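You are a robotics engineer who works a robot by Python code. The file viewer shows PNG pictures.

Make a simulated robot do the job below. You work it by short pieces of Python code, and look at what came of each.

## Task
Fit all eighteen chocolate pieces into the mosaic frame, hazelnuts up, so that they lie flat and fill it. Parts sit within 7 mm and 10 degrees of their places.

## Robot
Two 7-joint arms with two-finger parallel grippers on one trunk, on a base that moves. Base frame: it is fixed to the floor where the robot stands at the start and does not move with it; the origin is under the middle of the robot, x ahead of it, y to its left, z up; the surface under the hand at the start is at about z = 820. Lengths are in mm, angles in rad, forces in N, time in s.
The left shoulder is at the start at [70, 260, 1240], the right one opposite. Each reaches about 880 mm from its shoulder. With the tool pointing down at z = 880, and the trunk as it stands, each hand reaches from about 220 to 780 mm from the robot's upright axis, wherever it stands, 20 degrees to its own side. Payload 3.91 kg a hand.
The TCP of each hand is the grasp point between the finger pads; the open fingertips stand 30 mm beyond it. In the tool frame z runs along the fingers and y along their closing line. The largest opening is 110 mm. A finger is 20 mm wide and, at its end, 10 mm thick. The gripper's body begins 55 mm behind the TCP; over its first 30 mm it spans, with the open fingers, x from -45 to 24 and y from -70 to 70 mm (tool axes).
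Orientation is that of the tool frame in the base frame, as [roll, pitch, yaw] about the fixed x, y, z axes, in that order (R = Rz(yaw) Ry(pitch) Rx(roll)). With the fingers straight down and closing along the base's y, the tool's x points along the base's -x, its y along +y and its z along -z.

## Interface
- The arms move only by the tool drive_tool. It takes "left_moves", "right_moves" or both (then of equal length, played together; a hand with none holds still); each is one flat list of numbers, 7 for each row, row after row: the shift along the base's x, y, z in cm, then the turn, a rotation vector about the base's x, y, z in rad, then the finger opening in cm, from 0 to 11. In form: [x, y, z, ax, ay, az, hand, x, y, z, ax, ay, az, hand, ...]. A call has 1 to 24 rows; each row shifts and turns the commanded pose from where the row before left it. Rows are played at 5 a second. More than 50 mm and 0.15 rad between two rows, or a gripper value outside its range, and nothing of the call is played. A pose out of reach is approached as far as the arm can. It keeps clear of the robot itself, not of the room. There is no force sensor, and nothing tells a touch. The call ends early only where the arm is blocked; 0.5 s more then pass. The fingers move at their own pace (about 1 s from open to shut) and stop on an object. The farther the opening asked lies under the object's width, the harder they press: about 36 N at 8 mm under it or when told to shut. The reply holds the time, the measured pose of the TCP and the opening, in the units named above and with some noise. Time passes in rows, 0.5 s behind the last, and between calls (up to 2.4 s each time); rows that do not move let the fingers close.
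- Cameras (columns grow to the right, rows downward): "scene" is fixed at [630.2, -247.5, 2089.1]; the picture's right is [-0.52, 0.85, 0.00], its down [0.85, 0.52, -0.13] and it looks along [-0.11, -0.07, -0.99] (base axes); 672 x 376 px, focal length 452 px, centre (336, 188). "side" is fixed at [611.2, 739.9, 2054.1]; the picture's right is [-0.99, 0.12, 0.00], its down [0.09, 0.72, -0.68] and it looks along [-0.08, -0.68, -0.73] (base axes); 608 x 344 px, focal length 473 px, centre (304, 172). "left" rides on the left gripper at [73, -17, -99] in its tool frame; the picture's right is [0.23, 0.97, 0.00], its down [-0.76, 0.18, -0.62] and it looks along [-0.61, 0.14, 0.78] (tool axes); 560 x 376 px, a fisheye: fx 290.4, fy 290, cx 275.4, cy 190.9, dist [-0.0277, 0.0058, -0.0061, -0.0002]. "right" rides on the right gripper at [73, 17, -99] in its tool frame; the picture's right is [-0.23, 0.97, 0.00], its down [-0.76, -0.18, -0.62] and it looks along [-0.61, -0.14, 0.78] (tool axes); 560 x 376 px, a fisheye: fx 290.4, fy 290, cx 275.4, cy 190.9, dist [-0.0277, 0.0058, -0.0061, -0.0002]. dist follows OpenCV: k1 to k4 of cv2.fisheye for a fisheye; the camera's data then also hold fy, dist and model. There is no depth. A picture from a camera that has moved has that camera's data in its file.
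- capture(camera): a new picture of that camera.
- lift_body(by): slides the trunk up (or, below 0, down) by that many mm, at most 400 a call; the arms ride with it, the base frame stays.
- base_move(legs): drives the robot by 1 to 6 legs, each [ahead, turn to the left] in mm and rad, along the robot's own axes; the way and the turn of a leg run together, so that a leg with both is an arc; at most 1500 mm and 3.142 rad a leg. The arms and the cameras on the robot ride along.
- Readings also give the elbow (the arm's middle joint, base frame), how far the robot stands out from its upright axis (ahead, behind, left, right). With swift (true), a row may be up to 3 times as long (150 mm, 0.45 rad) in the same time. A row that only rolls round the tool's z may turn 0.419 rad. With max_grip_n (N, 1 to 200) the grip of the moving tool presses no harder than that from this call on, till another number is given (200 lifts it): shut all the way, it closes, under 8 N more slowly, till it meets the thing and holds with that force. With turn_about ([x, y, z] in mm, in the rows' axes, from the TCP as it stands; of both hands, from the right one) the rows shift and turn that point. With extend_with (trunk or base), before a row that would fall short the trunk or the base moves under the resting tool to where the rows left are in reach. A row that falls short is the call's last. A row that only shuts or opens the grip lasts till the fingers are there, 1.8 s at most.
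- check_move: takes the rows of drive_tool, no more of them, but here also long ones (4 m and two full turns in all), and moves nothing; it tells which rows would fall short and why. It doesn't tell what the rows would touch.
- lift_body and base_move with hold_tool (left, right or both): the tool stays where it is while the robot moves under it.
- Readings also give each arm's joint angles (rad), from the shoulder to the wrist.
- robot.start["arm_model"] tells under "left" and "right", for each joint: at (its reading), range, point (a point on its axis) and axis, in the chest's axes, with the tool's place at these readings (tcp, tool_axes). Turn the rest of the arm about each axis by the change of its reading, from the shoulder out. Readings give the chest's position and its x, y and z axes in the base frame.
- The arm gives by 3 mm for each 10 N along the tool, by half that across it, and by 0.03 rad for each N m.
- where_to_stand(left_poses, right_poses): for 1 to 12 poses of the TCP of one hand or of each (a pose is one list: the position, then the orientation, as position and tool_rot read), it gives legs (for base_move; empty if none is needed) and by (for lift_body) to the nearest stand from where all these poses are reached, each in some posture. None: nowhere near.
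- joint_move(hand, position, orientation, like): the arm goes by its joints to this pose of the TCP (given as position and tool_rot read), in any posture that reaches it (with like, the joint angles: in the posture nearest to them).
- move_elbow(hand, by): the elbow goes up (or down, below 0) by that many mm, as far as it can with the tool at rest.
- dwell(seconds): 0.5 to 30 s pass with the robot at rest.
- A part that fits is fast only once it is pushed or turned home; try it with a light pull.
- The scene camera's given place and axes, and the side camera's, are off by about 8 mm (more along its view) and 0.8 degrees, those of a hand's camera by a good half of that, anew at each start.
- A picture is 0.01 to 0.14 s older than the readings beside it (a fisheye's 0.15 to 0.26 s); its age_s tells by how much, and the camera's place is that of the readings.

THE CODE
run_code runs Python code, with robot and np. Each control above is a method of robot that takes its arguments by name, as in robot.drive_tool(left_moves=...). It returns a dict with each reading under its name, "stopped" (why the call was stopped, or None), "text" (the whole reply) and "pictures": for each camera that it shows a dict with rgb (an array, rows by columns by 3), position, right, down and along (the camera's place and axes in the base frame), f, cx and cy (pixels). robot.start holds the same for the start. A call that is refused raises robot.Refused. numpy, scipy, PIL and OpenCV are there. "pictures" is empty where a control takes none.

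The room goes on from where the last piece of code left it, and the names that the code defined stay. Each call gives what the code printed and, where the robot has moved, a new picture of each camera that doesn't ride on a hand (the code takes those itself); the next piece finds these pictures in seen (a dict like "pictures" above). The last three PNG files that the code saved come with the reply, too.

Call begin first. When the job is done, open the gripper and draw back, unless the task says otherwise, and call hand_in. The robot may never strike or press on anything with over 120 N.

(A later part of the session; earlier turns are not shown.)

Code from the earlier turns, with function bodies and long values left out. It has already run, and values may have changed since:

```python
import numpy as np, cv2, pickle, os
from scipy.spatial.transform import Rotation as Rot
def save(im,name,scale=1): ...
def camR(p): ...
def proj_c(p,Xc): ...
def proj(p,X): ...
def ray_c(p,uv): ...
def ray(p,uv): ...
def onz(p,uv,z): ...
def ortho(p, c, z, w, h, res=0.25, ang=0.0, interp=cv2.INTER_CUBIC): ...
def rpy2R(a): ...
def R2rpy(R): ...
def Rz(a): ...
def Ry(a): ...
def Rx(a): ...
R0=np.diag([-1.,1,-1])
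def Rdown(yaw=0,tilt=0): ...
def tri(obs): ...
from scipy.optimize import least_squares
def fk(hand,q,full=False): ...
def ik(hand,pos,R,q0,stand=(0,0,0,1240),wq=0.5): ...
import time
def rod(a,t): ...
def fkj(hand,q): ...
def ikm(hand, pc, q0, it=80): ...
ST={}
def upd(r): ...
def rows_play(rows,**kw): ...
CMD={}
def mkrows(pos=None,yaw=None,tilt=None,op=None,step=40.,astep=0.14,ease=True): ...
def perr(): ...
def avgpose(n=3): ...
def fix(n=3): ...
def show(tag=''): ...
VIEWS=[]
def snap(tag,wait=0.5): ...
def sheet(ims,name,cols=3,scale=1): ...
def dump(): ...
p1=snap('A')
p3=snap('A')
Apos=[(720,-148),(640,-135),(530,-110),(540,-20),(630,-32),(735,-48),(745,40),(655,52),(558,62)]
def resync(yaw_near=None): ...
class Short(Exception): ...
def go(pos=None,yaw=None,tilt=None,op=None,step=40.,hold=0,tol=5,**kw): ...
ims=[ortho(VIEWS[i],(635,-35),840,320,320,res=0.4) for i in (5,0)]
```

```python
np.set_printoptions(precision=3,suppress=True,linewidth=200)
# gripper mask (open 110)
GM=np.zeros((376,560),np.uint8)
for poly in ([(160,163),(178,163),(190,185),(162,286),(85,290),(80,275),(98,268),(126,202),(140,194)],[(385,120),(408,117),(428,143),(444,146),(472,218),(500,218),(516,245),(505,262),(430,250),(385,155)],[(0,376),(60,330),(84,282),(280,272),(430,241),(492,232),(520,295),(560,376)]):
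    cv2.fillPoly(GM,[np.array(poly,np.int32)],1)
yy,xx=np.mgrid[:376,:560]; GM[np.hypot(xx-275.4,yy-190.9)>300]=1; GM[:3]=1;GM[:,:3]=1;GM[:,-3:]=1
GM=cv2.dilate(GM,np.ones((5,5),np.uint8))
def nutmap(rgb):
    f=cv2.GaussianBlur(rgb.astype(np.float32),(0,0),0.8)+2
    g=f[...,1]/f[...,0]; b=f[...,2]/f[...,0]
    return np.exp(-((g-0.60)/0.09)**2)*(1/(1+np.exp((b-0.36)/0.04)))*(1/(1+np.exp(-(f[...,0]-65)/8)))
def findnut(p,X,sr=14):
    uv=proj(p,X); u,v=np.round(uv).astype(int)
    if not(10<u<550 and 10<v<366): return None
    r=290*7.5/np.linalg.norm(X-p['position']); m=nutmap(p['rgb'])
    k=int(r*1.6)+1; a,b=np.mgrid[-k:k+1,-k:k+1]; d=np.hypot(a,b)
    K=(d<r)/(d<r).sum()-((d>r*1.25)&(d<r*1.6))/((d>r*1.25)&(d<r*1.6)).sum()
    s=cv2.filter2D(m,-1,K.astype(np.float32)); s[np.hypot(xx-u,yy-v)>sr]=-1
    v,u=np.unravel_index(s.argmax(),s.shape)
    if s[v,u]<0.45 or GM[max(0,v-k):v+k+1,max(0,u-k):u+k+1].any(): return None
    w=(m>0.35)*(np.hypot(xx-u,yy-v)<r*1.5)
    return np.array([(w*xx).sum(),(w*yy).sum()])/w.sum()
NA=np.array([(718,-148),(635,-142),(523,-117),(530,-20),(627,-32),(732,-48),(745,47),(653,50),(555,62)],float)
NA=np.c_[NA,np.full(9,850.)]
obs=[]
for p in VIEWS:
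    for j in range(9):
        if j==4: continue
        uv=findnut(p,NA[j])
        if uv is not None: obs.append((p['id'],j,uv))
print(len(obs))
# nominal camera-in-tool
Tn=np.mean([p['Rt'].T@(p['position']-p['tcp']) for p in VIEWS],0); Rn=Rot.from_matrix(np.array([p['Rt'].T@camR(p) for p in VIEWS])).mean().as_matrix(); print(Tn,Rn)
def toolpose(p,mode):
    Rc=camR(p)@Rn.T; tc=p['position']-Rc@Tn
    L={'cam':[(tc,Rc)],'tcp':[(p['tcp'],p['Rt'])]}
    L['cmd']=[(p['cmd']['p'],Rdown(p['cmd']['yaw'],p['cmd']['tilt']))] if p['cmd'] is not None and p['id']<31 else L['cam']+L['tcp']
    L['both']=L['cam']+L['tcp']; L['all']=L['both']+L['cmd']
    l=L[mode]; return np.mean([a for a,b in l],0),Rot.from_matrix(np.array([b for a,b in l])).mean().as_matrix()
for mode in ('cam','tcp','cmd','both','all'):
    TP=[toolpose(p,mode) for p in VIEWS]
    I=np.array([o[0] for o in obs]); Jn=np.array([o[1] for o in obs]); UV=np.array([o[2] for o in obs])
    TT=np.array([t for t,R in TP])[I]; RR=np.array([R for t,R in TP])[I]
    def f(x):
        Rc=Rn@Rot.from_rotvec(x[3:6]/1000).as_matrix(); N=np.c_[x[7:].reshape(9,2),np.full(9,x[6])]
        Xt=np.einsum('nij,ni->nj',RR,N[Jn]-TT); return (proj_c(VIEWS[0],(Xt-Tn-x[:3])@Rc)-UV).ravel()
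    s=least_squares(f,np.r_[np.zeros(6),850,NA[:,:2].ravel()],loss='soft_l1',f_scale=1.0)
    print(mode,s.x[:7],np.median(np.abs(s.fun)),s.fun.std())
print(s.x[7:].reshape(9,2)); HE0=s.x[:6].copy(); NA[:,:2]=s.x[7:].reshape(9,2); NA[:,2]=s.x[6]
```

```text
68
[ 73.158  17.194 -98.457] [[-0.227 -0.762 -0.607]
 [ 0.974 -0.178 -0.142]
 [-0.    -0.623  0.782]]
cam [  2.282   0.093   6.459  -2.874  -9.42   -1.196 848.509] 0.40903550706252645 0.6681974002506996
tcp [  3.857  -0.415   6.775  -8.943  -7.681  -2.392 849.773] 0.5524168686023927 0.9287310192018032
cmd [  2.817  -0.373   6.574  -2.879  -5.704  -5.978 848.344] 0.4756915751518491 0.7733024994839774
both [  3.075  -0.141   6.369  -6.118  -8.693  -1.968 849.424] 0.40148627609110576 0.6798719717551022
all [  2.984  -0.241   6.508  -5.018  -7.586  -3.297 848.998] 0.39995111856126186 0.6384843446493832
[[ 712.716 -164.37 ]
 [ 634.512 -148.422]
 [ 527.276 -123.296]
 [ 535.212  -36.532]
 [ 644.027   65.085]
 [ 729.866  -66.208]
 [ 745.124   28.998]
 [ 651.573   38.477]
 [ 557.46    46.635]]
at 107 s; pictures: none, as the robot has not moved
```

```python
HE=HE0.copy()
def he_mats(he): return Tn+he[:3],Rn@Rot.from_rotvec(he[3:6]/1000).as_matrix()
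def cal(p,dp=None,he=None):
    if 'tp' not in p: p['tp']=toolpose(p,'all')
    t,R=p['tp']; dp=p.get('dp',np.zeros(6)) if dp is None else dp
    t=t+dp[:3]; R=Rot.from_rotvec(dp[3:]/1000).as_matrix()@R
    Tc,Rc=he_mats(HE if he is None else he); M=R@Rc
    q=dict(p); q.update(position=t+R@Tc,right=M[:,0],down=M[:,1],along=M[:,2],tool=(t,R)); return q
def fused(vs,c,z,w,h,res=0.3,ang=0,maxang=0.75,gamma=0.7):
    st=[]
    for p in vs:
        q=cal(p); nu,nv=int(round(w/res)),int(round(h/res))
        a=(np.arange(nu)-(nu-1)/2)*res; b=(np.arange(nv)-(nv-1)/2)*res
        A,B=np.meshgrid(a,b); ex=np.array([np.cos(ang),np.sin(ang)]); ey=np.array([-ex[1],ex[0]])
        X=np.stack([c[0]-B*ex[0]-A*ey[0],c[1]-B*ex[1]-A*ey[1],np.full_like(A,z)],-1)
        uv=proj(q,X).astype(np.float32); im=cv2.remap(p['rgb'],uv[...,0],uv[...,1],cv2.INTER_CUBIC).astype(np.float32)
        m=cv2.remap(p.get('mask',GM),uv[...,0],uv[...,1],cv2.INTER_NEAREST,borderValue=1)
        d=X-q['position']; an=np.arctan2(np.hypot(d[...,0],d[...,1]),-d[...,2])
        wt=(m==0)*np.clip((maxang-an)/0.2,0,1)*(200/np.linalg.norm(d,axis=-1))**2*np.exp(-(an/0.4)**2)
        st.append((im*wt[...,None],wt))
    o=sum(s[0] for s in st)/(sum(s[1] for s in st)[...,None]+1e-9)
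    return (255*(np.clip(o,0,255)/255)**gamma).astype(np.uint8)
def grid(im,c,res,step=20):
    im=im.copy(); h,w=im.shape[:2]
    return im
vsA=[p for p in VIEWS if p['tag']=='A']
imA=fused(vsA,(635,-50),840,300,300,res=0.25); save(imA,'fa.png')
```

```text
at 107 s; pictures: fa.png
```

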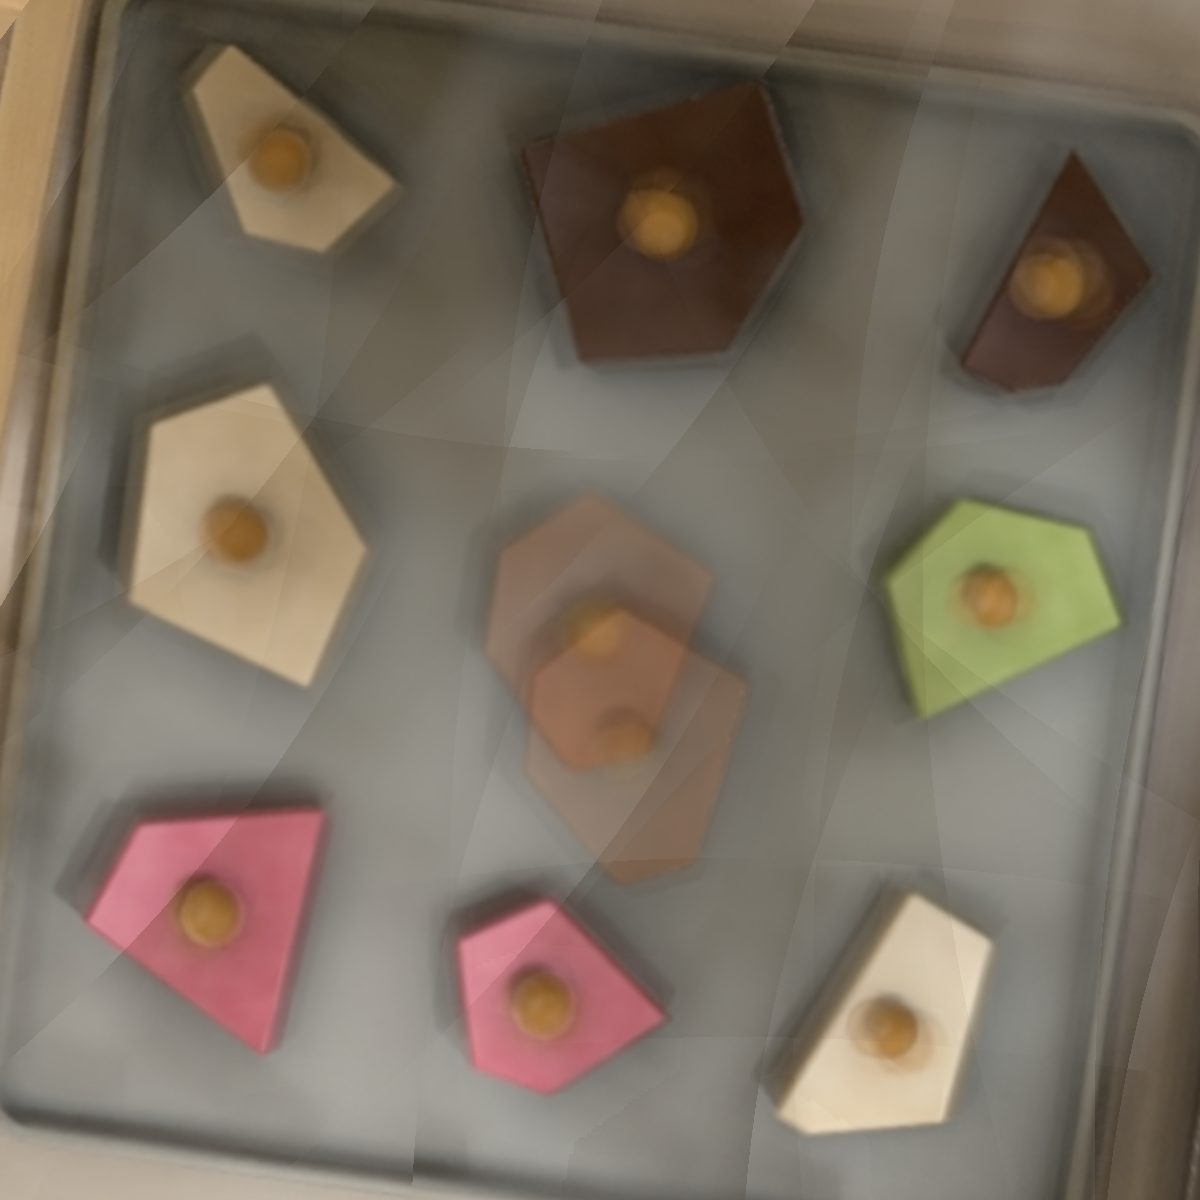

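```python
ids=[5,8,9,10,11,12,14,17,26,30,35,37]
ims=[]
for i in ids:
    im=ortho(cal(VIEWS[i]),(610,-50),840,160,160,res=0.5).copy(); cv2.putText(im,str(i),(5,25),0,0.8,(255,255,0),2); cv2.drawMarker(im,(160,160),(0,255,255)); ims.append(im)
sheet(ims,'s.png',4)
```

```text
at 107 s; pictures: s.png
```

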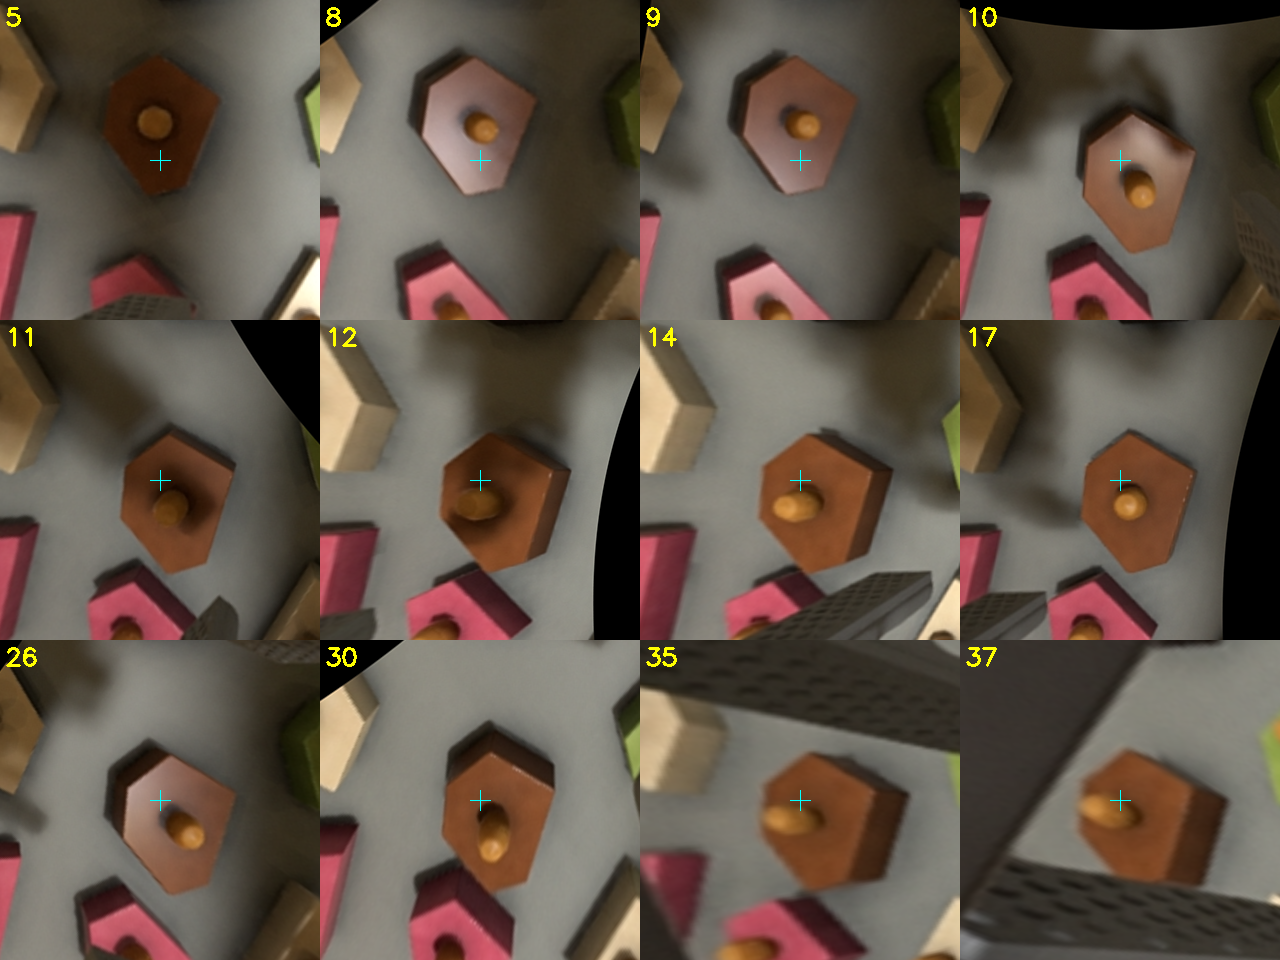

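```python
lib3=r'''
from scipy.ndimage import map_coordinates, gaussian_filter1d
def ccw(P):
    P=np.array(P,float); a=np.sum(P[:,0]*np.roll(P[:,1],-1)-P[:,1]*np.roll(P[:,0],-1))
    return P if a>0 else P[::-1].copy()
def area(P): return 0.5*np.sum(P[:,0]*np.roll(P[:,1],-1)-P[:,1]*np.roll(P[:,0],-1))
def centroid(P):
    Q=np.roll(P,-1,0); c=P[:,0]*Q[:,1]-P[:,1]*Q[:,0]; return ((P+Q)*c[:,None]).sum(0)/(3*c.sum())
def px2w(px,c,res,n,ang=0):
    px=np.array(px,float); A=(px[...,0]-(n[0]-1)/2)*res; B=(px[...,1]-(n[1]-1)/2)*res
    ex=np.array([np.cos(ang),np.sin(ang)]); ey=np.array([-ex[1],ex[0]])
    return np.stack([c[0]-B*ex[0]-A*ey[0],c[1]-B*ex[1]-A*ey[1]],-1)
def w2px(X,c,res,n,ang=0):
    ex=np.array([np.cos(ang),np.sin(ang)]); ey=np.array([-ex[1],ex[0]]); d=np.array(X)[...,:2]-np.array(c)
    return np.stack([-(d@ey)/res+(n[0]-1)/2,-(d@ex)/res+(n[1]-1)/2],-1)
def fimg(p):
    if 'fi' not in p: p['fi']=np.sqrt(p['rgb'].astype(np.float32)+6)*20
    return p['fi']
def search(p,uv,nn,tt,sr,sign=None):
    ts=np.arange(-sr-2,sr+2.01,0.25); f=fimg(p)
    pr=0
    for o in (-1,0,1):
        P=uv[:,None]+nn[:,None]*ts[None,:,None]+tt[:,None]*o
        pr=pr+np.stack([map_coordinates(f[...,c],[P[...,1],P[...,0]],order=1,mode='nearest') for c in range(3)],-1)/3
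    gv=gaussian_filter1d(pr,2.0,axis=1,order=1)*4
    g=np.linalg.norm(gv,axis=-1) if sign is None else np.maximum(0,gv@np.array(sign,float))
    g2=g*np.exp(-0.5*(ts/(sr*1.2))**2)
    ok=np.zeros_like(g,bool); ok[:,1:-1]=(g[:,1:-1]>=g[:,:-2])&(g[:,1:-1]>g[:,2:]); ok&=np.abs(ts)<=sr
    k=np.argmax(g2*ok,1); i=np.arange(len(k)); good=ok[i,k]; k=np.clip(k,1,len(ts)-2)
    a,b,c=g[i,k-1],g[i,k],g[i,k+1]; d=0.5*(a-c)/np.minimum(a-2*b+c,-1e-6)
    return ts[k]+0.25*np.clip(d,-1,1),b*good
def occl_nut(q,X,nut,zt):
    d=q['position']-X; d/=np.linalg.norm(d,axis=1,keepdims=True); o=np.zeros(len(X),bool)
    for h in (5,12):
        v=np.r_[nut,zt+h]-X; t=(v*d).sum(1); o|=(np.linalg.norm(v-t[:,None]*d,axis=1)<9.5)&(t>0)
    return o
def occl_prism(q,X,P,zt):
    d=q['position']-X; o=np.zeros(len(X),bool)
    E=np.roll(P,-1,0)-P; N=np.c_[E[:,1],-E[:,0]]; N/=np.linalg.norm(N,axis=1,keepdims=True)
    for fr in (0.33,0.66,1):
        Y=X[:,:2]+d[:,:2]*(fr*(zt-X[:,2])/d[:,2])[:,None]
        o|=((Y@N.T-(P*N).sum(1)).max(1)<1.5)
    return o&(X[:,2]<zt-2)
def edge_samples(p,q,A,B,sr,marg=2.5,sp=3.0,sign=None,occ=None):
    L=np.linalg.norm(B-A); ab=proj(q,np.array([A,B])); n=int(np.linalg.norm(ab[1]-ab[0])*max(0,1-2*marg/L)/sp)+1
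    if L<2*marg: s=np.array([0.5])
    else: s=marg/L+(1-2*marg/L)*(np.arange(n)+.5)/n
    X=A+(B-A)*s[:,None]; uv=proj(q,X); tt=proj(q,X+(B-A)/L*0.1)-uv; tt/=np.linalg.norm(tt,axis=1,keepdims=True)
    nn=np.c_[-tt[:,1],tt[:,0]]
    out=np.array([B[1]-A[1],A[0]-B[0],0])/L; sc=((proj(q,X+out*0.1)-uv)*nn).sum(1)*10; nn*=np.sign(sc)[:,None]
    ui=np.round(uv).astype(int); ok=(ui[:,0]>4)&(ui[:,0]<555)&(ui[:,1]>4)&(ui[:,1]<371)&((X-q['position'])@q['along']>20)
    ok[ok]=p.get('mask',GM)[ui[ok,1],ui[ok,0]]==0
    if occ is not None: ok&=~occ(X)
    if not ok.any(): return None
    s,X,uv,nn,tt=s[ok],X[ok],uv[ok],nn[ok],tt[ok]
    t,g=search(p,uv,nn,tt,sr,sign)
    return dict(s=s,X=X,uv=uv+nn*t[:,None],nn=nn,g=g,t=t,sc=np.abs(sc[ok]))
def piece_meas(p,q,o,zt,zb,sr,others=(),maxang=1.0,bottom=True):
    P=o['poly']; res=[]; c=q['position']; ce=centroid(P)
    if np.arctan2(np.linalg.norm(ce-c[:2]),c[2]-zt)>maxang: return res
    def occ(X):
        m=occl_nut(q,X,o['nut'],zt)
        for u in others:
            if u is not o and np.linalg.norm(u['nut']-o['nut'])<90: m|=occl_nut(q,X,u['nut'],zt)|occl_prism(q,X,u['poly'],zt)
        return m
    for i in range(len(P)):
        a,b=P[i],P[(i+1)%len(P)]; e=(b-a)/np.linalg.norm(b-a); n=np.array([e[1],-e[0]]); m=(a+b)/2
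        d=n@(c[:2]-m); wpx=d/(c[2]-zt)*(zt-zb)*290/np.linalg.norm(np.r_[m,zt]-c)*np.cos(np.arctan2(d,c[2]-zt))
        todo=[]
        if wpx<0.2: todo=[('far',zt,sr)]
        elif wpx>4: todo=[('near',zt,min(sr,wpx/2))]+([('bot',zb,min(sr,wpx/2))] if bottom else [])
        for kind,z,s_ in todo:
            r=edge_samples(p,q,np.r_[a,z],np.r_[b,z],s_,occ=occ)
            if r is not None: r.update(i=i,kind=kind,slope=d/(c[2]-zt)); res.append(r)
    return res
def gradX(q,X,nn):
    u0=proj(q,X); g=np.stack([((proj(q,X+np.eye(3)[k]*0.01)-u0)*nn).sum(1)/0.01 for k in range(3)],1); return u0,g
def draw(p,q,polys,scale=3,col=(0,255,255)):
    im=cv2.resize((255*(p['rgb']/255.)**0.7).astype(np.uint8),None,fx=scale,fy=scale,interpolation=cv2.INTER_CUBIC)
    for P,z in polys:
        pts=np.concatenate([np.linspace(P[i],P[(i+1)%len(P)],12) for i in range(len(P))])
        X=np.c_[pts,np.full(len(pts),z)]
        if ((X-q['position'])@q['along']).min()<10: continue
        uv=(proj(q,X)+.5)*scale-.5
        cv2.polylines(im,[np.round(uv*16).astype(np.int32)],True,col,1,cv2.LINE_AA,4)
    return im
'''
open('lib3.py','w').write(lib3); exec(lib3)
clk={'A1':([(1073,150),(1152,272),(1062,380),(1010,388),(965,358)],(1052,285),'dark'),
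'A2':([(963,500),(1088,527),(1121,622),(924,716),(888,580)],(990,598),'green'),
'A3':([(913,893),(992,942),(944,1120),(805,1135),(778,1112)],(892,1028),'white'),
'A4':([(552,902),(664,1017),(548,1094),(472,1068),(458,942)],(542,1005),'pink'),
'A5':([(622,607),(747,687),(692,864),(620,884),(527,772),(533,672)],(625,738),'milk'),
'A6':([(760,83),(803,220),(725,350),(582,361),(526,152)],(660,222),'dark'),
'A7':([(232,46),(396,184),(322,250),(246,232),(192,88)],(278,158),'white'),
'A8':([(268,384),(366,548),(306,686),(131,600),(150,426)],(236,530),'white'),
'A9':([(322,810),(266,1053),(88,921),(140,826)],(210,912),'pink')}
OBJ={k:dict(poly=ccw(px2w(v[0],(635,-50),.25,(1200,1200))),nut=px2w(v[1],(635,-50),.25,(1200,1200)),col=v[2],grp='A') for k,v in clk.items()}
OBJ['A5']['skip']=set(range(10))
Z={'At':840.,'Ab':826.}
def BA(views,names,sr,iters=3,fitHE=True,quads=(),sp=(0.45,2.0),verbose=True):
    global HE
    ix={}; n=6
    for k in Z: ix[k]=n; n+=1
    for k in list(names)+list(quads): ix[k]=n; n+=2*len(OBJ[k]['poly'])
    for p in views: ix[p['id']]=n; n+=6; p.setdefault('dp',np.zeros(6))
    M=[]
    for p in views:
        q=cal(p)
        for k in names:
            o=OBJ[k]
            if p['id'] in o.get('skip',()): continue
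            g=o['grp']
            for r in piece_meas(p,q,o,Z[g+'t'],Z[g+'b'],sr,[OBJ[u] for u in names]):
                r.update(p=p,k=k,zk=g+('b' if r['kind']=='bot' else 't')); M.append(r)
        for k in quads:
            for r in OBJ[k]['meas'](p,q,OBJ[k],sr): r.update(p=p,k=k,zk=OBJ[k]['zk']); M.append(r)
    for it in range(iters):
        H=np.zeros((n,n)); b=np.zeros(n); Q={p['id']:cal(p) for p in views}
        for r in M:
            q=Q[r['p']['id']]; P=OBJ[r['k']]['poly']; i=r['i']; j=(i+1)%len(P); s=r['s'][:,None]
            X=np.c_[P[i]*(1-s)+P[j]*s,np.full(len(s),Z[r['zk']])]
            u0,g=gradX(q,X,r['nn']); e=((u0-r['uv'])*r['nn']).sum(1); r['e']=e
            t,R=q['tool']; Rc=camR(q)
            J=np.c_[-g@R,-np.cross(X-q['position'],g)@Rc/1000,g[:,2],g[:,:2]*(1-s),g[:,:2]*s,-g,-np.cross(X-t,g)/1000]
            o=ix[r['k']]; v=ix[r['p']['id']]
            id_=np.r_[0:6,ix[r['zk']],o+2*i,o+2*i+1,o+2*j,o+2*j+1,v:v+6]
            w=np.clip((r['g']-4)/14,0,1)/(1+(e/(0.25*max(1,sr/1.5)))**2)/0.5**2*{'far':1,'near':0.4,'bot':0.2}.get(r['kind'],0.5); r['w']=w
            H[np.ix_(id_,id_)]+=J.T@(J*w[:,None]); b[id_]+=J.T@(w*e)
        for p in views:
            v=ix[p['id']]; sg=np.array(p.get('sig',[sp[0]]*3+[sp[1]]*3)); H[range(v,v+6),range(v,v+6)]+=1/sg**2; b[v:v+6]+=p['dp']/sg**2
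        H[range(n),range(n)]+=0.01
        if not fitHE: H[range(6),range(6)]+=1e9
        for k in ZFIX: H[ix[k],ix[k]]+=1e9
        d=-np.linalg.solve(H,b)
        HE=HE+d[:6]
        for k in Z: Z[k]+=d[ix[k]]
        for k in list(names)+list(quads): OBJ[k]['poly']=OBJ[k]['poly']+d[ix[k]:ix[k]+2*len(OBJ[k]['poly'])].reshape(-1,2)
        for p in views: p['dp']=p['dp']+d[ix[p['id']]:ix[p['id']]+6]
    if verbose:
        C=np.linalg.inv(H)
        print('HE',HE,'+-',np.sqrt(np.diag(C)[:6]),{k:round(v,2) for k,v in Z.items()})
        for kind in sorted(set(r['kind'] for r in M)):
            e=np.concatenate([r['e'][r['g']>8] for r in M if r['kind']==kind]); print('  ',kind,len(e),'med',np.median(e).round(3),'mad',np.median(np.abs(e)).round(3),end=';')
        print(' dp std',np.std([p['dp'] for p in views],0))
    return M
ZFIX=[]
NAMESA=list(clk)
t0=time.time()
for sr in (4,3,2,1.5): M=BA(vsA,NAMESA,sr)
print(time.time()-t0)
p=VIEWS[14]; save(draw(p,cal(p),[(OBJ[k]['poly'],z) for k in NAMESA for z in (Z['At'],Z['Ab'])])[:850],'d.png')
```

```text
HE [ 2.573 -0.937  4.877 -1.809 -4.673 -4.098] +- [0.138 0.138 0.808 0.472 0.731 0.84 ] {'At': np.float64(841.82), 'Ab': np.float64(825.23)}
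   bot 2773 med -0.032 mad 0.235;   far 4918 med -0.019 mad 0.145;   near 2913 med -0.0 mad 0.212; dp std [0.291 0.354 0.341 1.605 1.15  1.014]
HE [ 2.529 -0.935  4.846 -1.531 -4.712 -4.185] +- [0.138 0.138 0.809 0.473 0.732 0.841] {'At': np.float64(841.79), 'Ab': np.float64(825.15)}
   bot 3068 med -0.016 mad 0.249;   far 5018 med -0.007 mad 0.14;   near 3210 med 0.003 mad 0.229; dp std [0.308 0.356 0.347 1.525 1.097 0.998]
HE [ 2.504 -0.92   4.885 -1.474 -4.796 -4.153] +- [0.141 0.14  0.814 0.485 0.738 0.846] {'At': np.float64(841.76), 'Ab': np.float64(825.17)}
   bot 3006 med -0.008 mad 0.231;   far 5013 med -0.004 mad 0.136;   near 3228 med 0.008 mad 0.231; dp std [0.295 0.34  0.339 1.349 1.02  0.978]
HE [ 2.496 -0.918  4.942 -1.459 -4.82  -4.108] +- [0.143 0.142 0.818 0.498 0.743 0.851] {'At': np.float64(841.71), 'Ab': np.float64(825.14)}
   bot 2932 med -0.009 mad 0.22;   far 5014 med -0.005 mad 0.132;   near 3217 med 0.01 mad 0.227; dp std [0.284 0.328 0.33  1.21  0.963 0.947]
10.829002141952515
at 107 s; pictures: d.png
```

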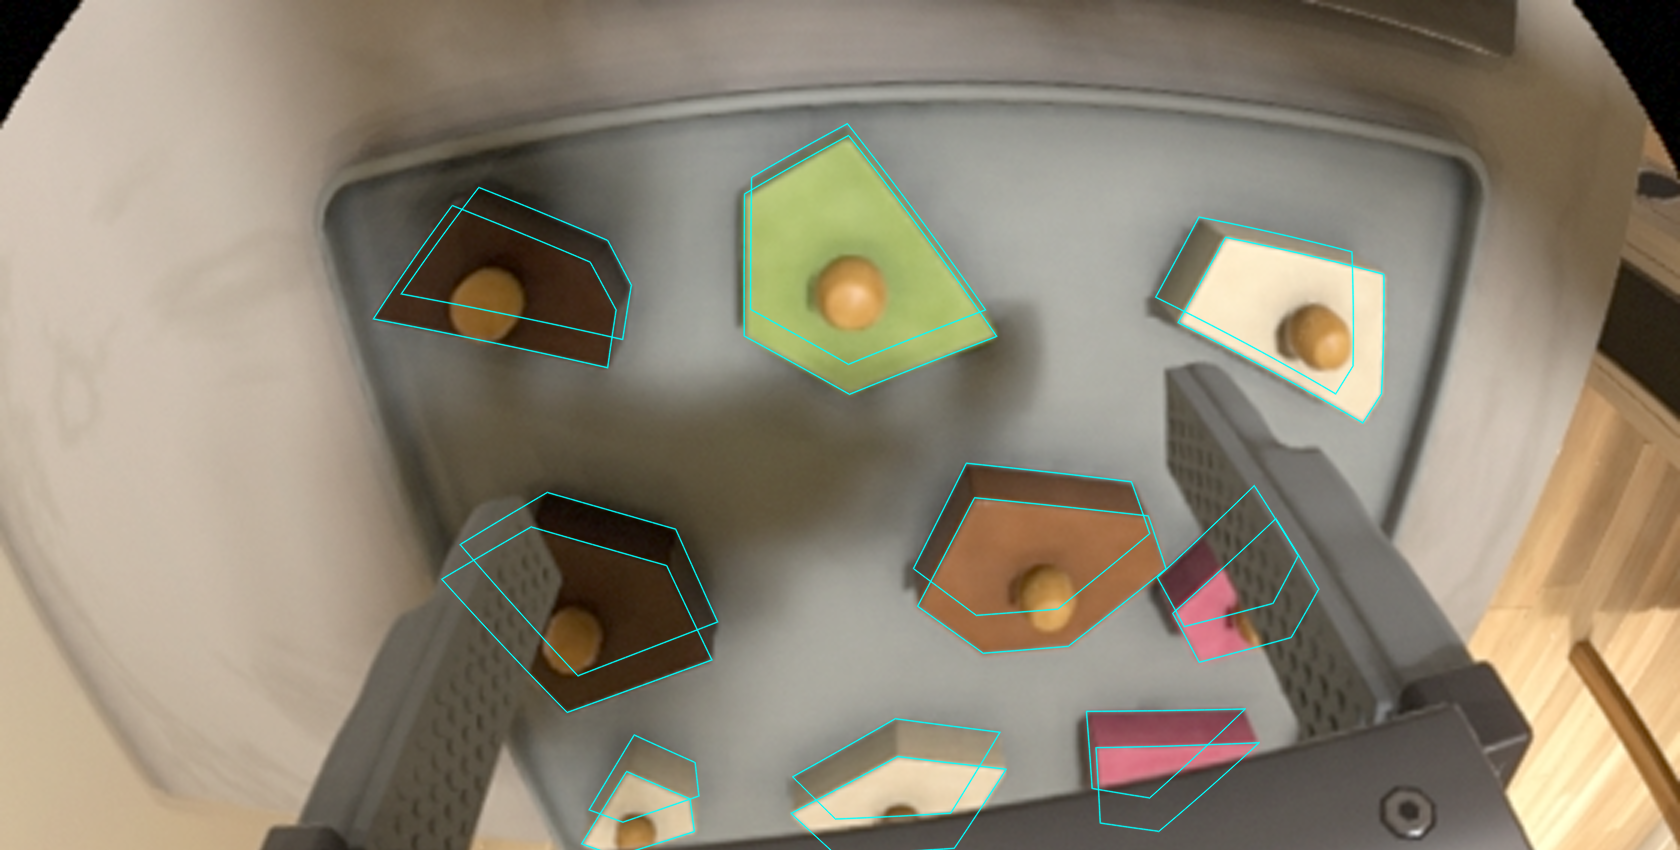

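```python
for kind in ('far','near','bot'):
    R_=[(r['slope'],np.median(r['e']/r['sc'])) for r in M if r['kind']==kind and len(r['e'])>4 and np.median(r['g'])>10]; R_=np.array(R_)
    bins=[-1.6,-1.0,-0.7,-0.5,-0.3,-0.15,0.05,0.3,0.5,0.7,1.0,1.6]
    print(kind,[(a,int(m.sum()),round(float(np.median(R_[m,1])),2)) for a,b in zip(bins,bins[1:]) for m in [(R_[:,0]>=a)&(R_[:,0]<b)] if m.sum()>2])
def safe(*a,**k):
    try: go(*a,**k); return True
    except Short: return False
n0=len(VIEWS)
for pos,yaw,tilt in [([610,-250,920],0.8,0),([600,-400,920],0.3,0),([590,-430,920],-0.2+0.3,0),([590,-400,920],1.6,0),([520,-420,920],3.2,0),([560,-420,920],4.4,0),([560,-260,920],4.4,0),([520,-250,920],2.6,0),([600,-250,920],1.6,0)]:
    safe(pos,yaw,tilt); p=snap('F'); p['cmd']=None; show(p['id'])
sheet([v['rgb'] for v in VIEWS[n0:]],'s.png')
save((255*(VIEWS[n0]['rgb'][:260,60:500]/255.)**0.6).astype(np.uint8),'a.png',4)
```

```text
far [(-1.6, 29, -0.03), (-1.0, 60, -0.06), (-0.7, 90, 0.02), (-0.5, 96, 0.02), (-0.3, 72, -0.03), (-0.15, 79, -0.04)]
near [(0.05, 50, 0.02), (0.3, 80, 0.03), (0.5, 59, 0.04), (0.7, 41, -0.12), (1.0, 18, -0.03)]
bot [(0.05, 43, -0.13), (0.3, 67, 0.02), (0.5, 56, 0.08), (0.7, 34, -0.05), (1.0, 21, 0.02)]
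38 p [ 608.3 -250.5  920. ] err [1.7 0.5 0. ] [ 2.5  1.2 -2.6] q [ 1.86  1.1  -2.18  1.99 -1.19 -0.03  1.92] open 109.9 el [494.7, -434.8, 1274.0] t 108.8
39 p [ 600.5 -399.6  919.9] err [-0.5 -0.4  0.1] [-3.7 -0.1  4.4] q [ 1.85  1.42 -2.12  1.77 -1.29 -0.01  1.91] open 109.9 el [404.3, -510.9, 1255.1] t 111.0
40 p [ 589.4 -427.6  919. ] err [ 0.6 -2.4  1. ] [-3.6 -0.4  3.4] q [ 1.85  1.49 -2.1   1.74 -1.32 -0.02  2.01] open 109.9 el [382.1, -517.8, 1246.9] t 112.3
41 p [ 589.2 -399.8  918.3] err [ 0.8 -0.2  1.7] [4.9 2.7 0.4] q [ 1.78  1.45 -2.06  1.81 -1.3  -0.04  0.62] open 109.9 el [397.5, -512.2, 1253.5] t 115.7
42 p [ 520.3 -418.8  919.4] err [-0.3 -1.2  0.6] [ 2.2  7.1 -0.6] q [ 1.72  1.66 -1.94  2.02 -1.38 -0.11 -0.97] open 109.9 el [326.0, -543.8, 1230.8] t 119.4
43 p [ 559.3 -419.3  919.8] err [ 0.7 -0.7  0.2] [-6.5 -0.6  2.4] q [ 1.63  1.56 -1.85  1.87 -1.36 -0.06 -2.22] open 109.9 el [361.2, -529.6, 1240.0] t 122.6
44 p [ 558.3 -258.4  920.6] err [ 1.7 -1.6 -0.6] [-4.9  1.   1.4] q [ 1.61  1.23 -1.89  2.15 -1.32 -0.14 -1.63] open 109.9 el [464.7, -463.7, 1246.1] t 124.8
45 p [ 521.1 -247.7  919.9] err [-1.1 -2.3  0.1] [0.2 3.4 1.4] q [ 1.59  1.23 -1.92  2.3  -1.32 -0.22  0.31] open 109.9 el [465.0, -468.6, 1247.9] t 128.7
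46 p [ 600.7 -248.9  919.9] err [-0.7 -1.1  0.1] [ 4.1 -2.5  0.4] q [ 1.58  1.14 -1.86  1.98 -1.31 -0.11  1.1 ] open 109.9 el [488.7, -439.8, 1251.0] t 131.5
at 132 s; pictures: scene, side, s.png, a.png
```

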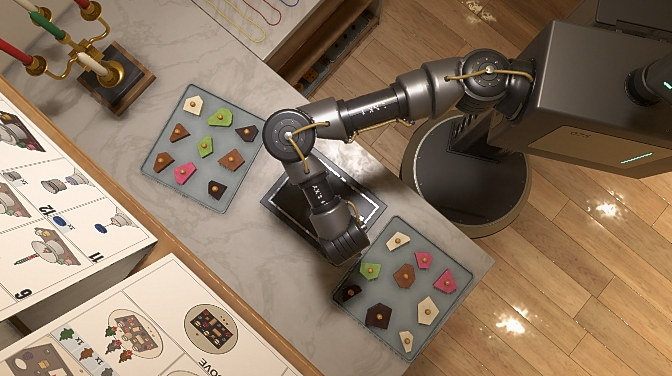

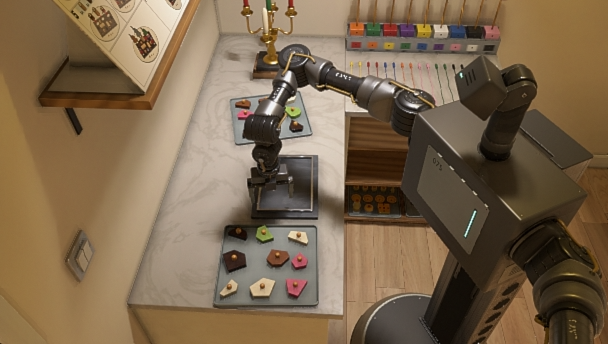

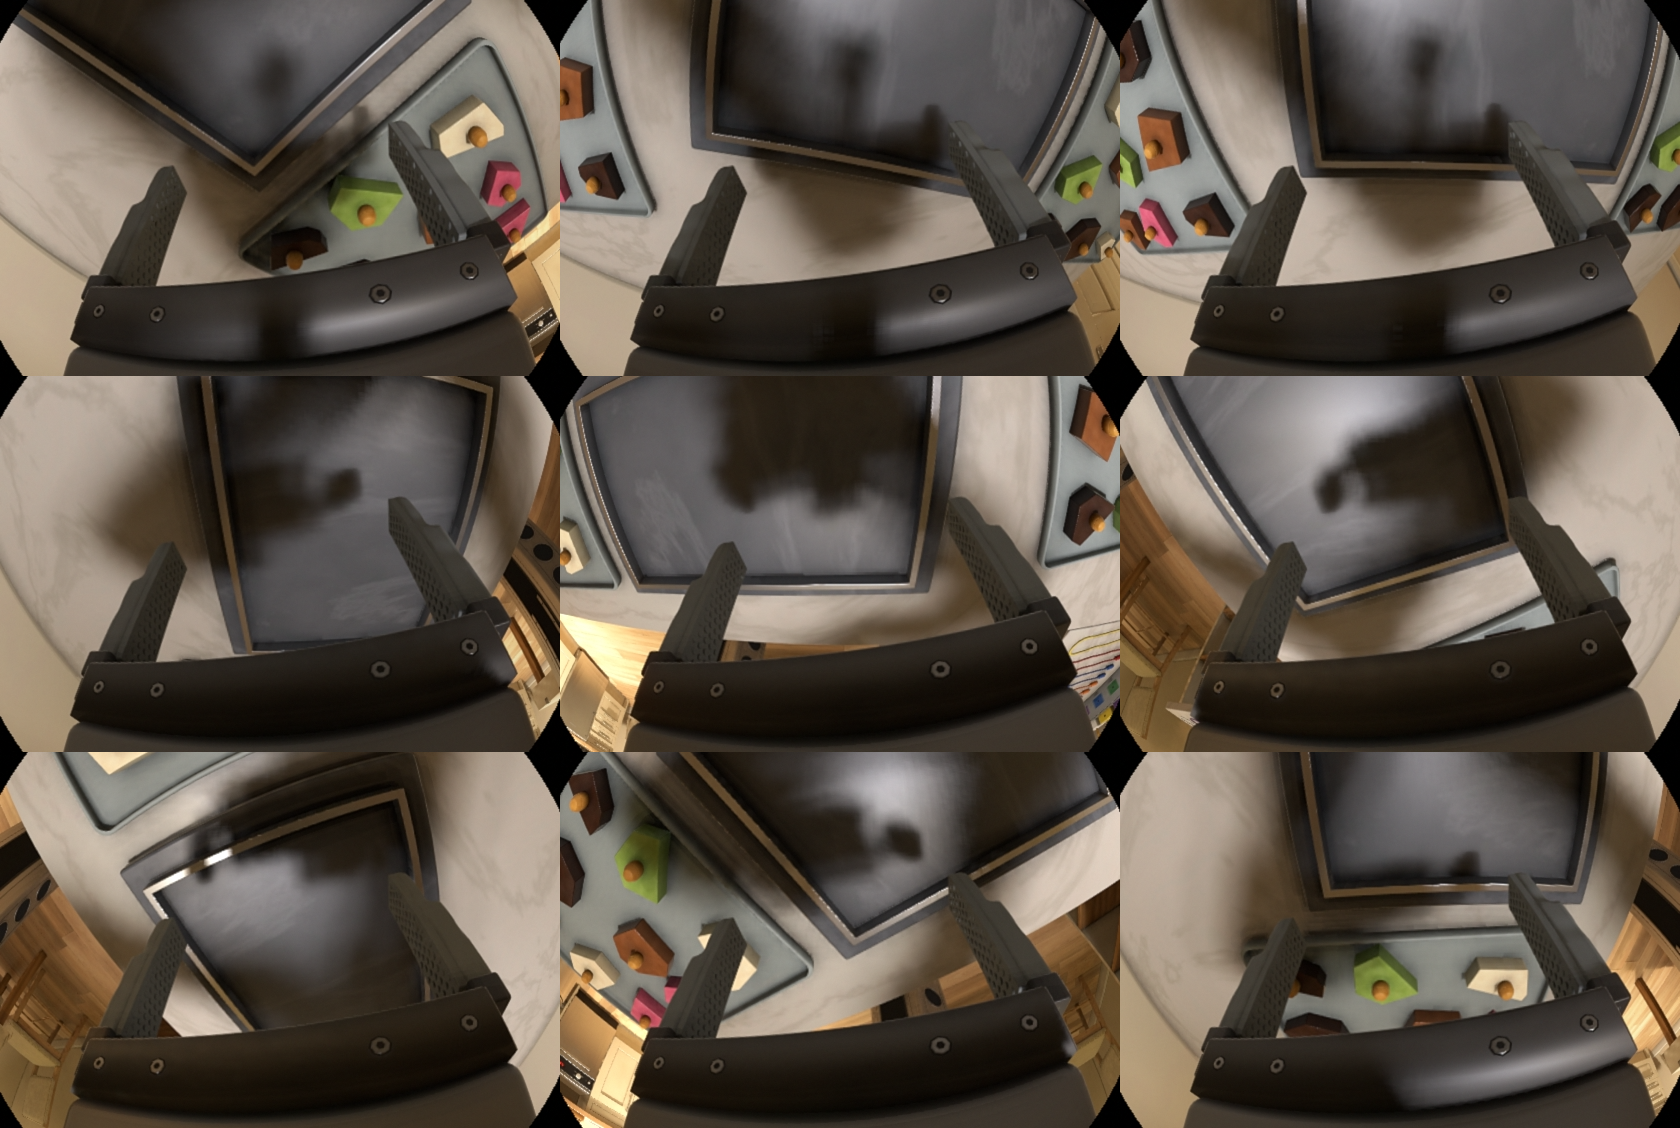

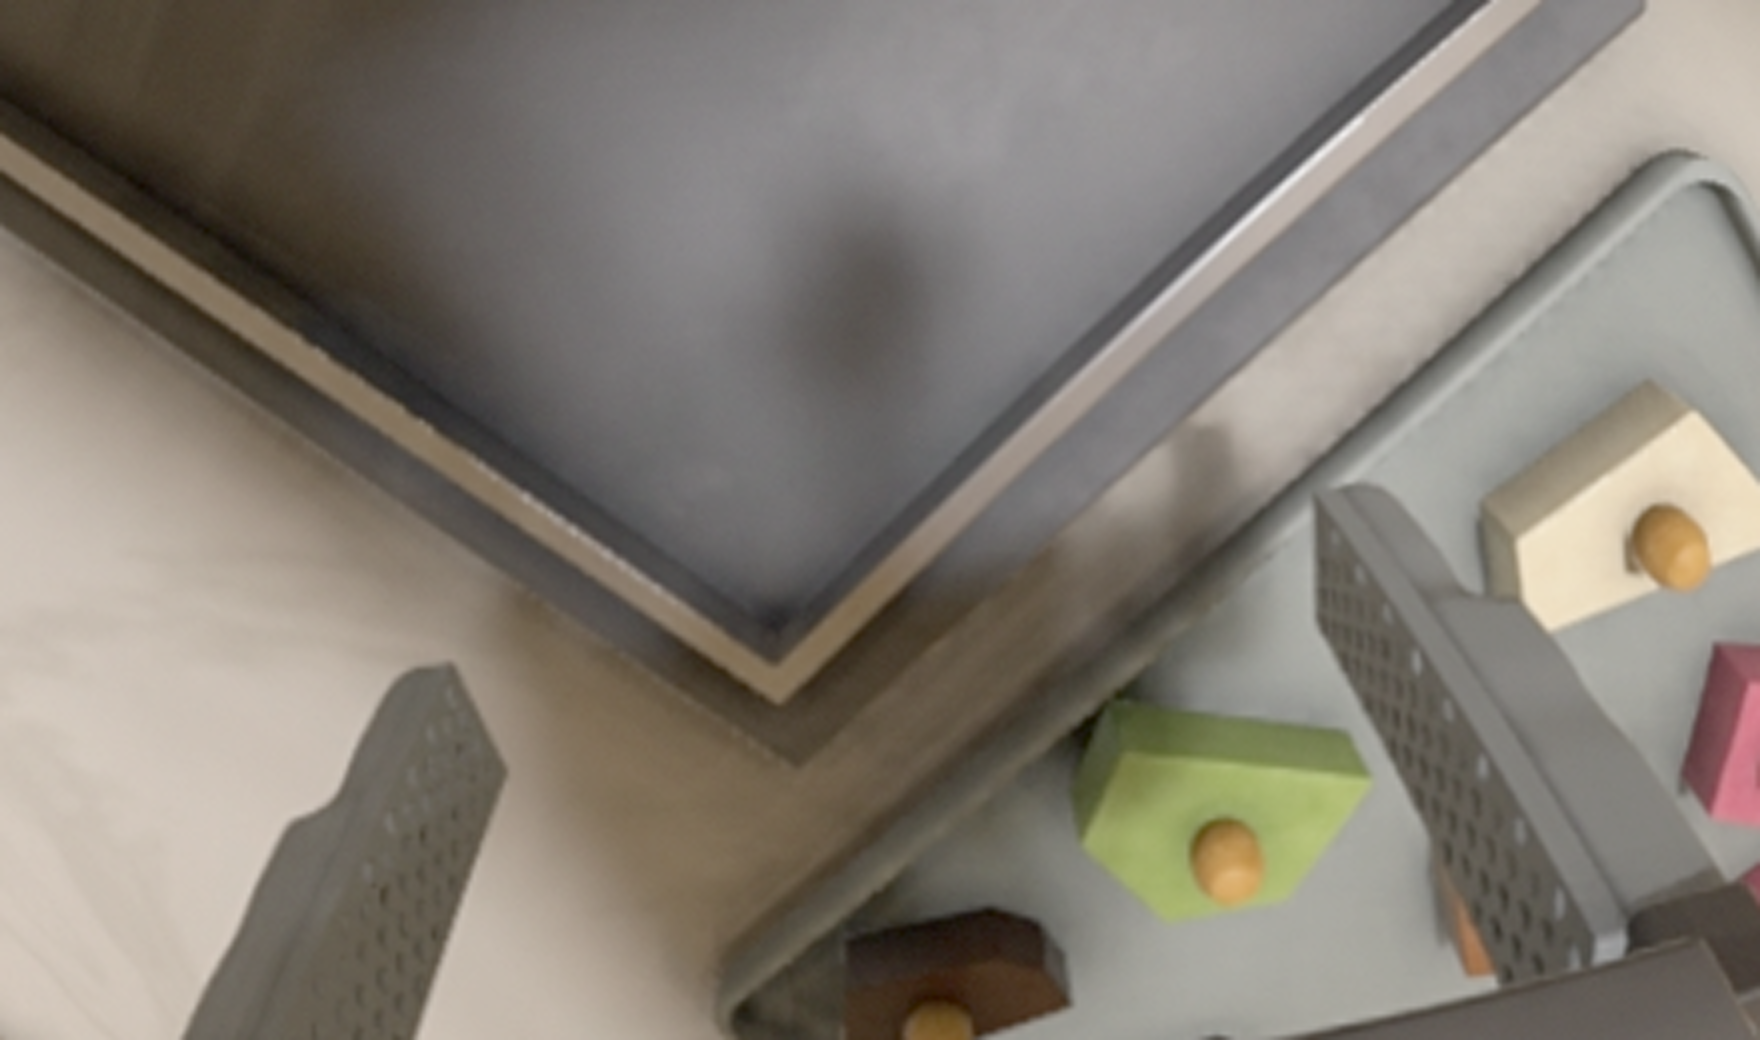

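```python
vsF=[p for p in VIEWS if p['tag']=='F']
ims=[fused(vsF,(548,-352),z,340,270,res=0.4,maxang=1.0,gamma=0.6) for z in (832,842)]
sheet(ims,'s.png',2); print(ims[0].shape)
```

```text
(675, 850, 3)
at 132 s; pictures: s.png
```

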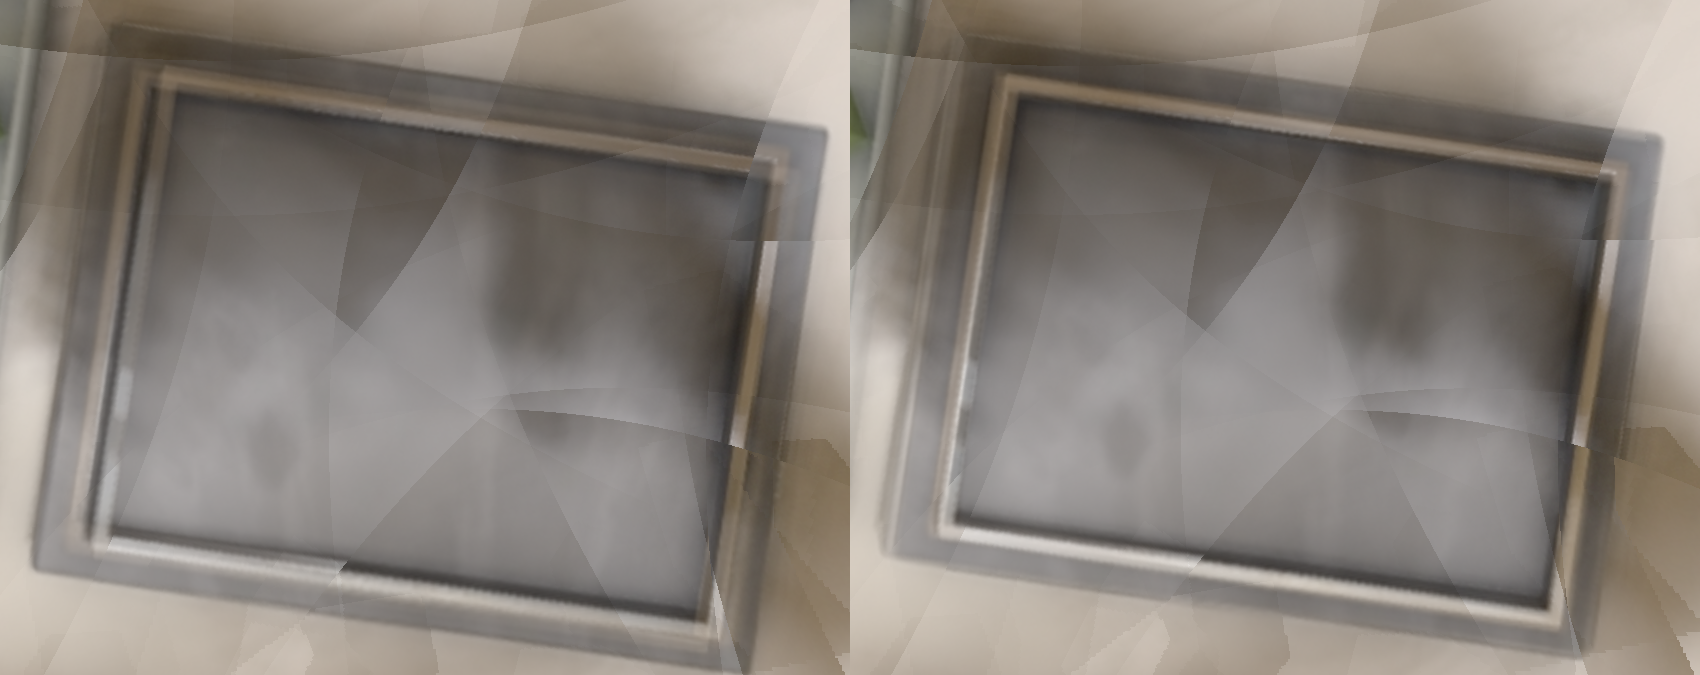

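```python
def offset(P,d):
    E=np.roll(P,-1,0)-P; N=np.c_[E[:,1],-E[:,0]]; N/=np.linalg.norm(N,axis=1,keepdims=True); c=(P*N).sum(1)+d
    return np.array([np.linalg.solve(np.array([N[i-1],N[i]]),[c[i-1],c[i]]) for i in range(len(P))])
def quad_meas(p,q,o,sr):
    res=[]; P=o['poly']; z=Z[o['zk']]; c=q['position']
    for i in range(4):
        a,b=P[i],P[(i+1)%4]; e=(b-a)/np.linalg.norm(b-a); n=np.array([e[1],-e[0]]); d=n@(c[:2]-a); sl=d/(c[2]-z)
        if not o['sl'][0]<sl<o['sl'][1]: continue
        def occ(X):
            m=np.linalg.norm(X[:,:2]-c[:2],axis=1)>1.3*(c[2]-z)
            for u in p.get('inframe',()): m|=occl_prism(q,X-[0,0,2.1],u['poly'],Z['Ff']+THK)|occl_nut(q,X,u['nut'],Z['Ff']+THK)
            return m
        r=edge_samples(p,q,np.r_[a,z],np.r_[b,z],min(sr,o.get('srmax',9)),marg=4,sp=5,sign=o['sign'],occ=occ)
        if r is not None: r.update(i=i,kind=o['kind'],slope=sl); res.append(r)
    return res
THK=16.6
Pin=ccw(px2w([(167,95),(762,178),(700,612),(103,523)],(548,-352),.4,(850,675)))
OBJ['Fin']=dict(poly=Pin,zk='Fr',sl=(-1.2,1.2),sign=(1.0,0.5,0),kind='in',meas=quad_meas)
OBJ['Fout']=dict(poly=offset(Pin,6),zk='Fr',sl=(-1.2,1.2),sign=(-1.2,-0.4,0.3),kind='out',meas=quad_meas)
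OBJ['Fbd']=dict(poly=ccw(px2w([(110,25),(828,130),(750,672),(33,566)],(548,-352),.4,(850,675))),zk='Fb',sl=(-1.2,0.0),sign=(.6,.6,.5),kind='board',meas=quad_meas)
OBJ['Ffl']=dict(poly=Pin.copy(),zk='Ff',sl=(-1.2,-0.3),sign=(-.6,-.6,-.6),kind='floor',meas=quad_meas,srmax=2)
Z.update(Fr=842.,Fb=832.,Ff=832.)
for sr in (4,3,2): M=BA(vsA+vsF,NAMESA,sr,quads=['Fin','Fout','Fbd'])
OBJ['Ffl']['poly']=OBJ['Fin']['poly'].copy(); Z['Ff']=Z['Fb']
for sr in (2,1.5): M=BA(vsA+vsF,NAMESA,sr,quads=['Fin','Fout','Fbd','Ffl'])
def qinfo(k):
    P=OBJ[k]['poly']; E=np.roll(P,-1,0)-P; print(k,P.mean(0),np.linalg.norm(E,axis=1),np.degrees(np.arctan2(E[:,1],E[:,0]))%90)
for k in ['Fin','Fout','Fbd','Ffl']: qinfo(k)
p=VIEWS[38]; save(draw(p,cal(p),[(OBJ[k]['poly'],Z[OBJ[k]['zk']]) for k in ['Fin','Fout','Fbd','Ffl']])[:850],'d.png')
print({k:round(area(OBJ[k]['poly'])) for k in NAMESA},sum(area(OBJ[k]['poly']) for k in NAMESA))
```

```text
HE [ 2.483 -0.901  5.299 -1.577 -4.645 -4.739] +- [0.099 0.101 0.699 0.373 0.45  0.482] {'At': np.float64(841.43), 'Ab': np.float64(824.83), 'Fr': np.float64(845.5), 'Fb': np.float64(832.38), 'Ff': np.float64(832.0)}
   board 1605 med -0.048 mad 0.21;   bot 3595 med -0.008 mad 0.258;   far 5424 med -0.007 mad 0.142;   in 1607 med -0.016 mad 0.158;   near 3672 med 0.004 mad 0.225;   out 1694 med -0.059 mad 0.201; dp std [0.337 0.476 0.384 1.651 1.158 1.035]
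HE [ 2.482 -0.892  5.293 -1.565 -4.76  -4.613] +- [0.099 0.101 0.702 0.377 0.452 0.484] {'At': np.float64(841.39), 'Ab': np.float64(824.83), 'Fr': np.float64(846.09), 'Fb': np.float64(832.94), 'Ff': np.float64(832.0)}
   board 1598 med -0.014 mad 0.204;   bot 3601 med -0.017 mad 0.243;   far 5432 med -0.006 mad 0.139;   in 1723 med -0.018 mad 0.153;   near 3690 med 0.002 mad 0.22;   out 1773 med -0.029 mad 0.189; dp std [0.313 0.436 0.36  1.566 1.107 0.999]
HE [ 2.525 -0.878  5.14  -1.649 -4.816 -4.525] +- [0.101 0.102 0.704 0.384 0.456 0.486] {'At': np.float64(841.42), 'Ab': np.float64(824.9), 'Fr': np.float64(847.31), 'Fb': np.float64(833.9), 'Ff': np.float64(832.0)}
   board 1591 med -0.013 mad 0.184;   bot 3506 med -0.011 mad 0.223;   far 5410 med -0.004 mad 0.132;   in 1719 med -0.012 mad 0.133;   near 3683 med 0.004 mad 0.211;   out 1747 med -0.02 mad 0.171; dp std [0.288 0.388 0.343 1.382 1.008 0.906]
HE [ 2.565 -0.868  5.15  -1.711 -4.81  -4.573] +- [0.099 0.102 0.699 0.379 0.454 0.485] {'At': np.float64(841.35), 'Ab': np.float64(824.83), 'Fr': np.float64(847.45), 'Fb': np.float64(834.12), 'Ff': np.float64(832.84)}
   board 1594 med -0.012 mad 0.189;   bot 3485 med -0.01 mad 0.222;   far 5410 med -0.003 mad 0.13;   floor 940 med -0.487 mad 0.714;   in 1836 med 0.01 mad 0.129;   near 3673 med 0.002 mad 0.213;   out 1882 med -0.002 mad 0.142; dp std [0.299 0.382 0.342 1.364 1.008 0.895]
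HE [ 2.571 -0.868  5.157 -1.768 -4.794 -4.57 ] +- [0.101 0.103 0.703 0.386 0.459 0.488] {'At': np.float64(841.36), 'Ab': np.float64(824.86), 'Fr': np.float64(847.48), 'Fb': np.float64(834.21), 'Ff': np.float64(835.43)}
   board 1582 med -0.007 mad 0.193;   bot 3396 med -0.01 mad 0.214;   far 5408 med -0.004 mad 0.128;   floor 877 med -0.047 mad 0.195;   in 1837 med 0.014 mad 0.124;   near 3658 med 0.005 mad 0.21;   out 1882 med 0.0 mad 0.142; dp std [0.291 0.376 0.331 1.248 0.956 0.854]
Fin [ 543.249 -353.668] [240.754 170.736 240.811 170.938] [81.671 81.62  81.623 81.639]
Fout [ 543.317 -353.69 ] [252.295 182.428 252.304 182.416] [81.587 81.763 81.589 81.765]
Fbd [ 543.132 -353.393] [288.424 218.998 289.333 218.853] [81.711 81.291 81.739 81.529]
Ffl [ 543.188 -353.697] [242.202 171.769 241.994 171.997] [81.678 81.617 81.624 81.548]
{'A1': 1424, 'A2': 2038, 'A3': 1849, 'A4': 1567, 'A5': 2637, 'A6': 3423, 'A7': 1385, 'A8': 2937, 'A9': 2199} 19460.076040593383
at 132 s; pictures: d.png
```

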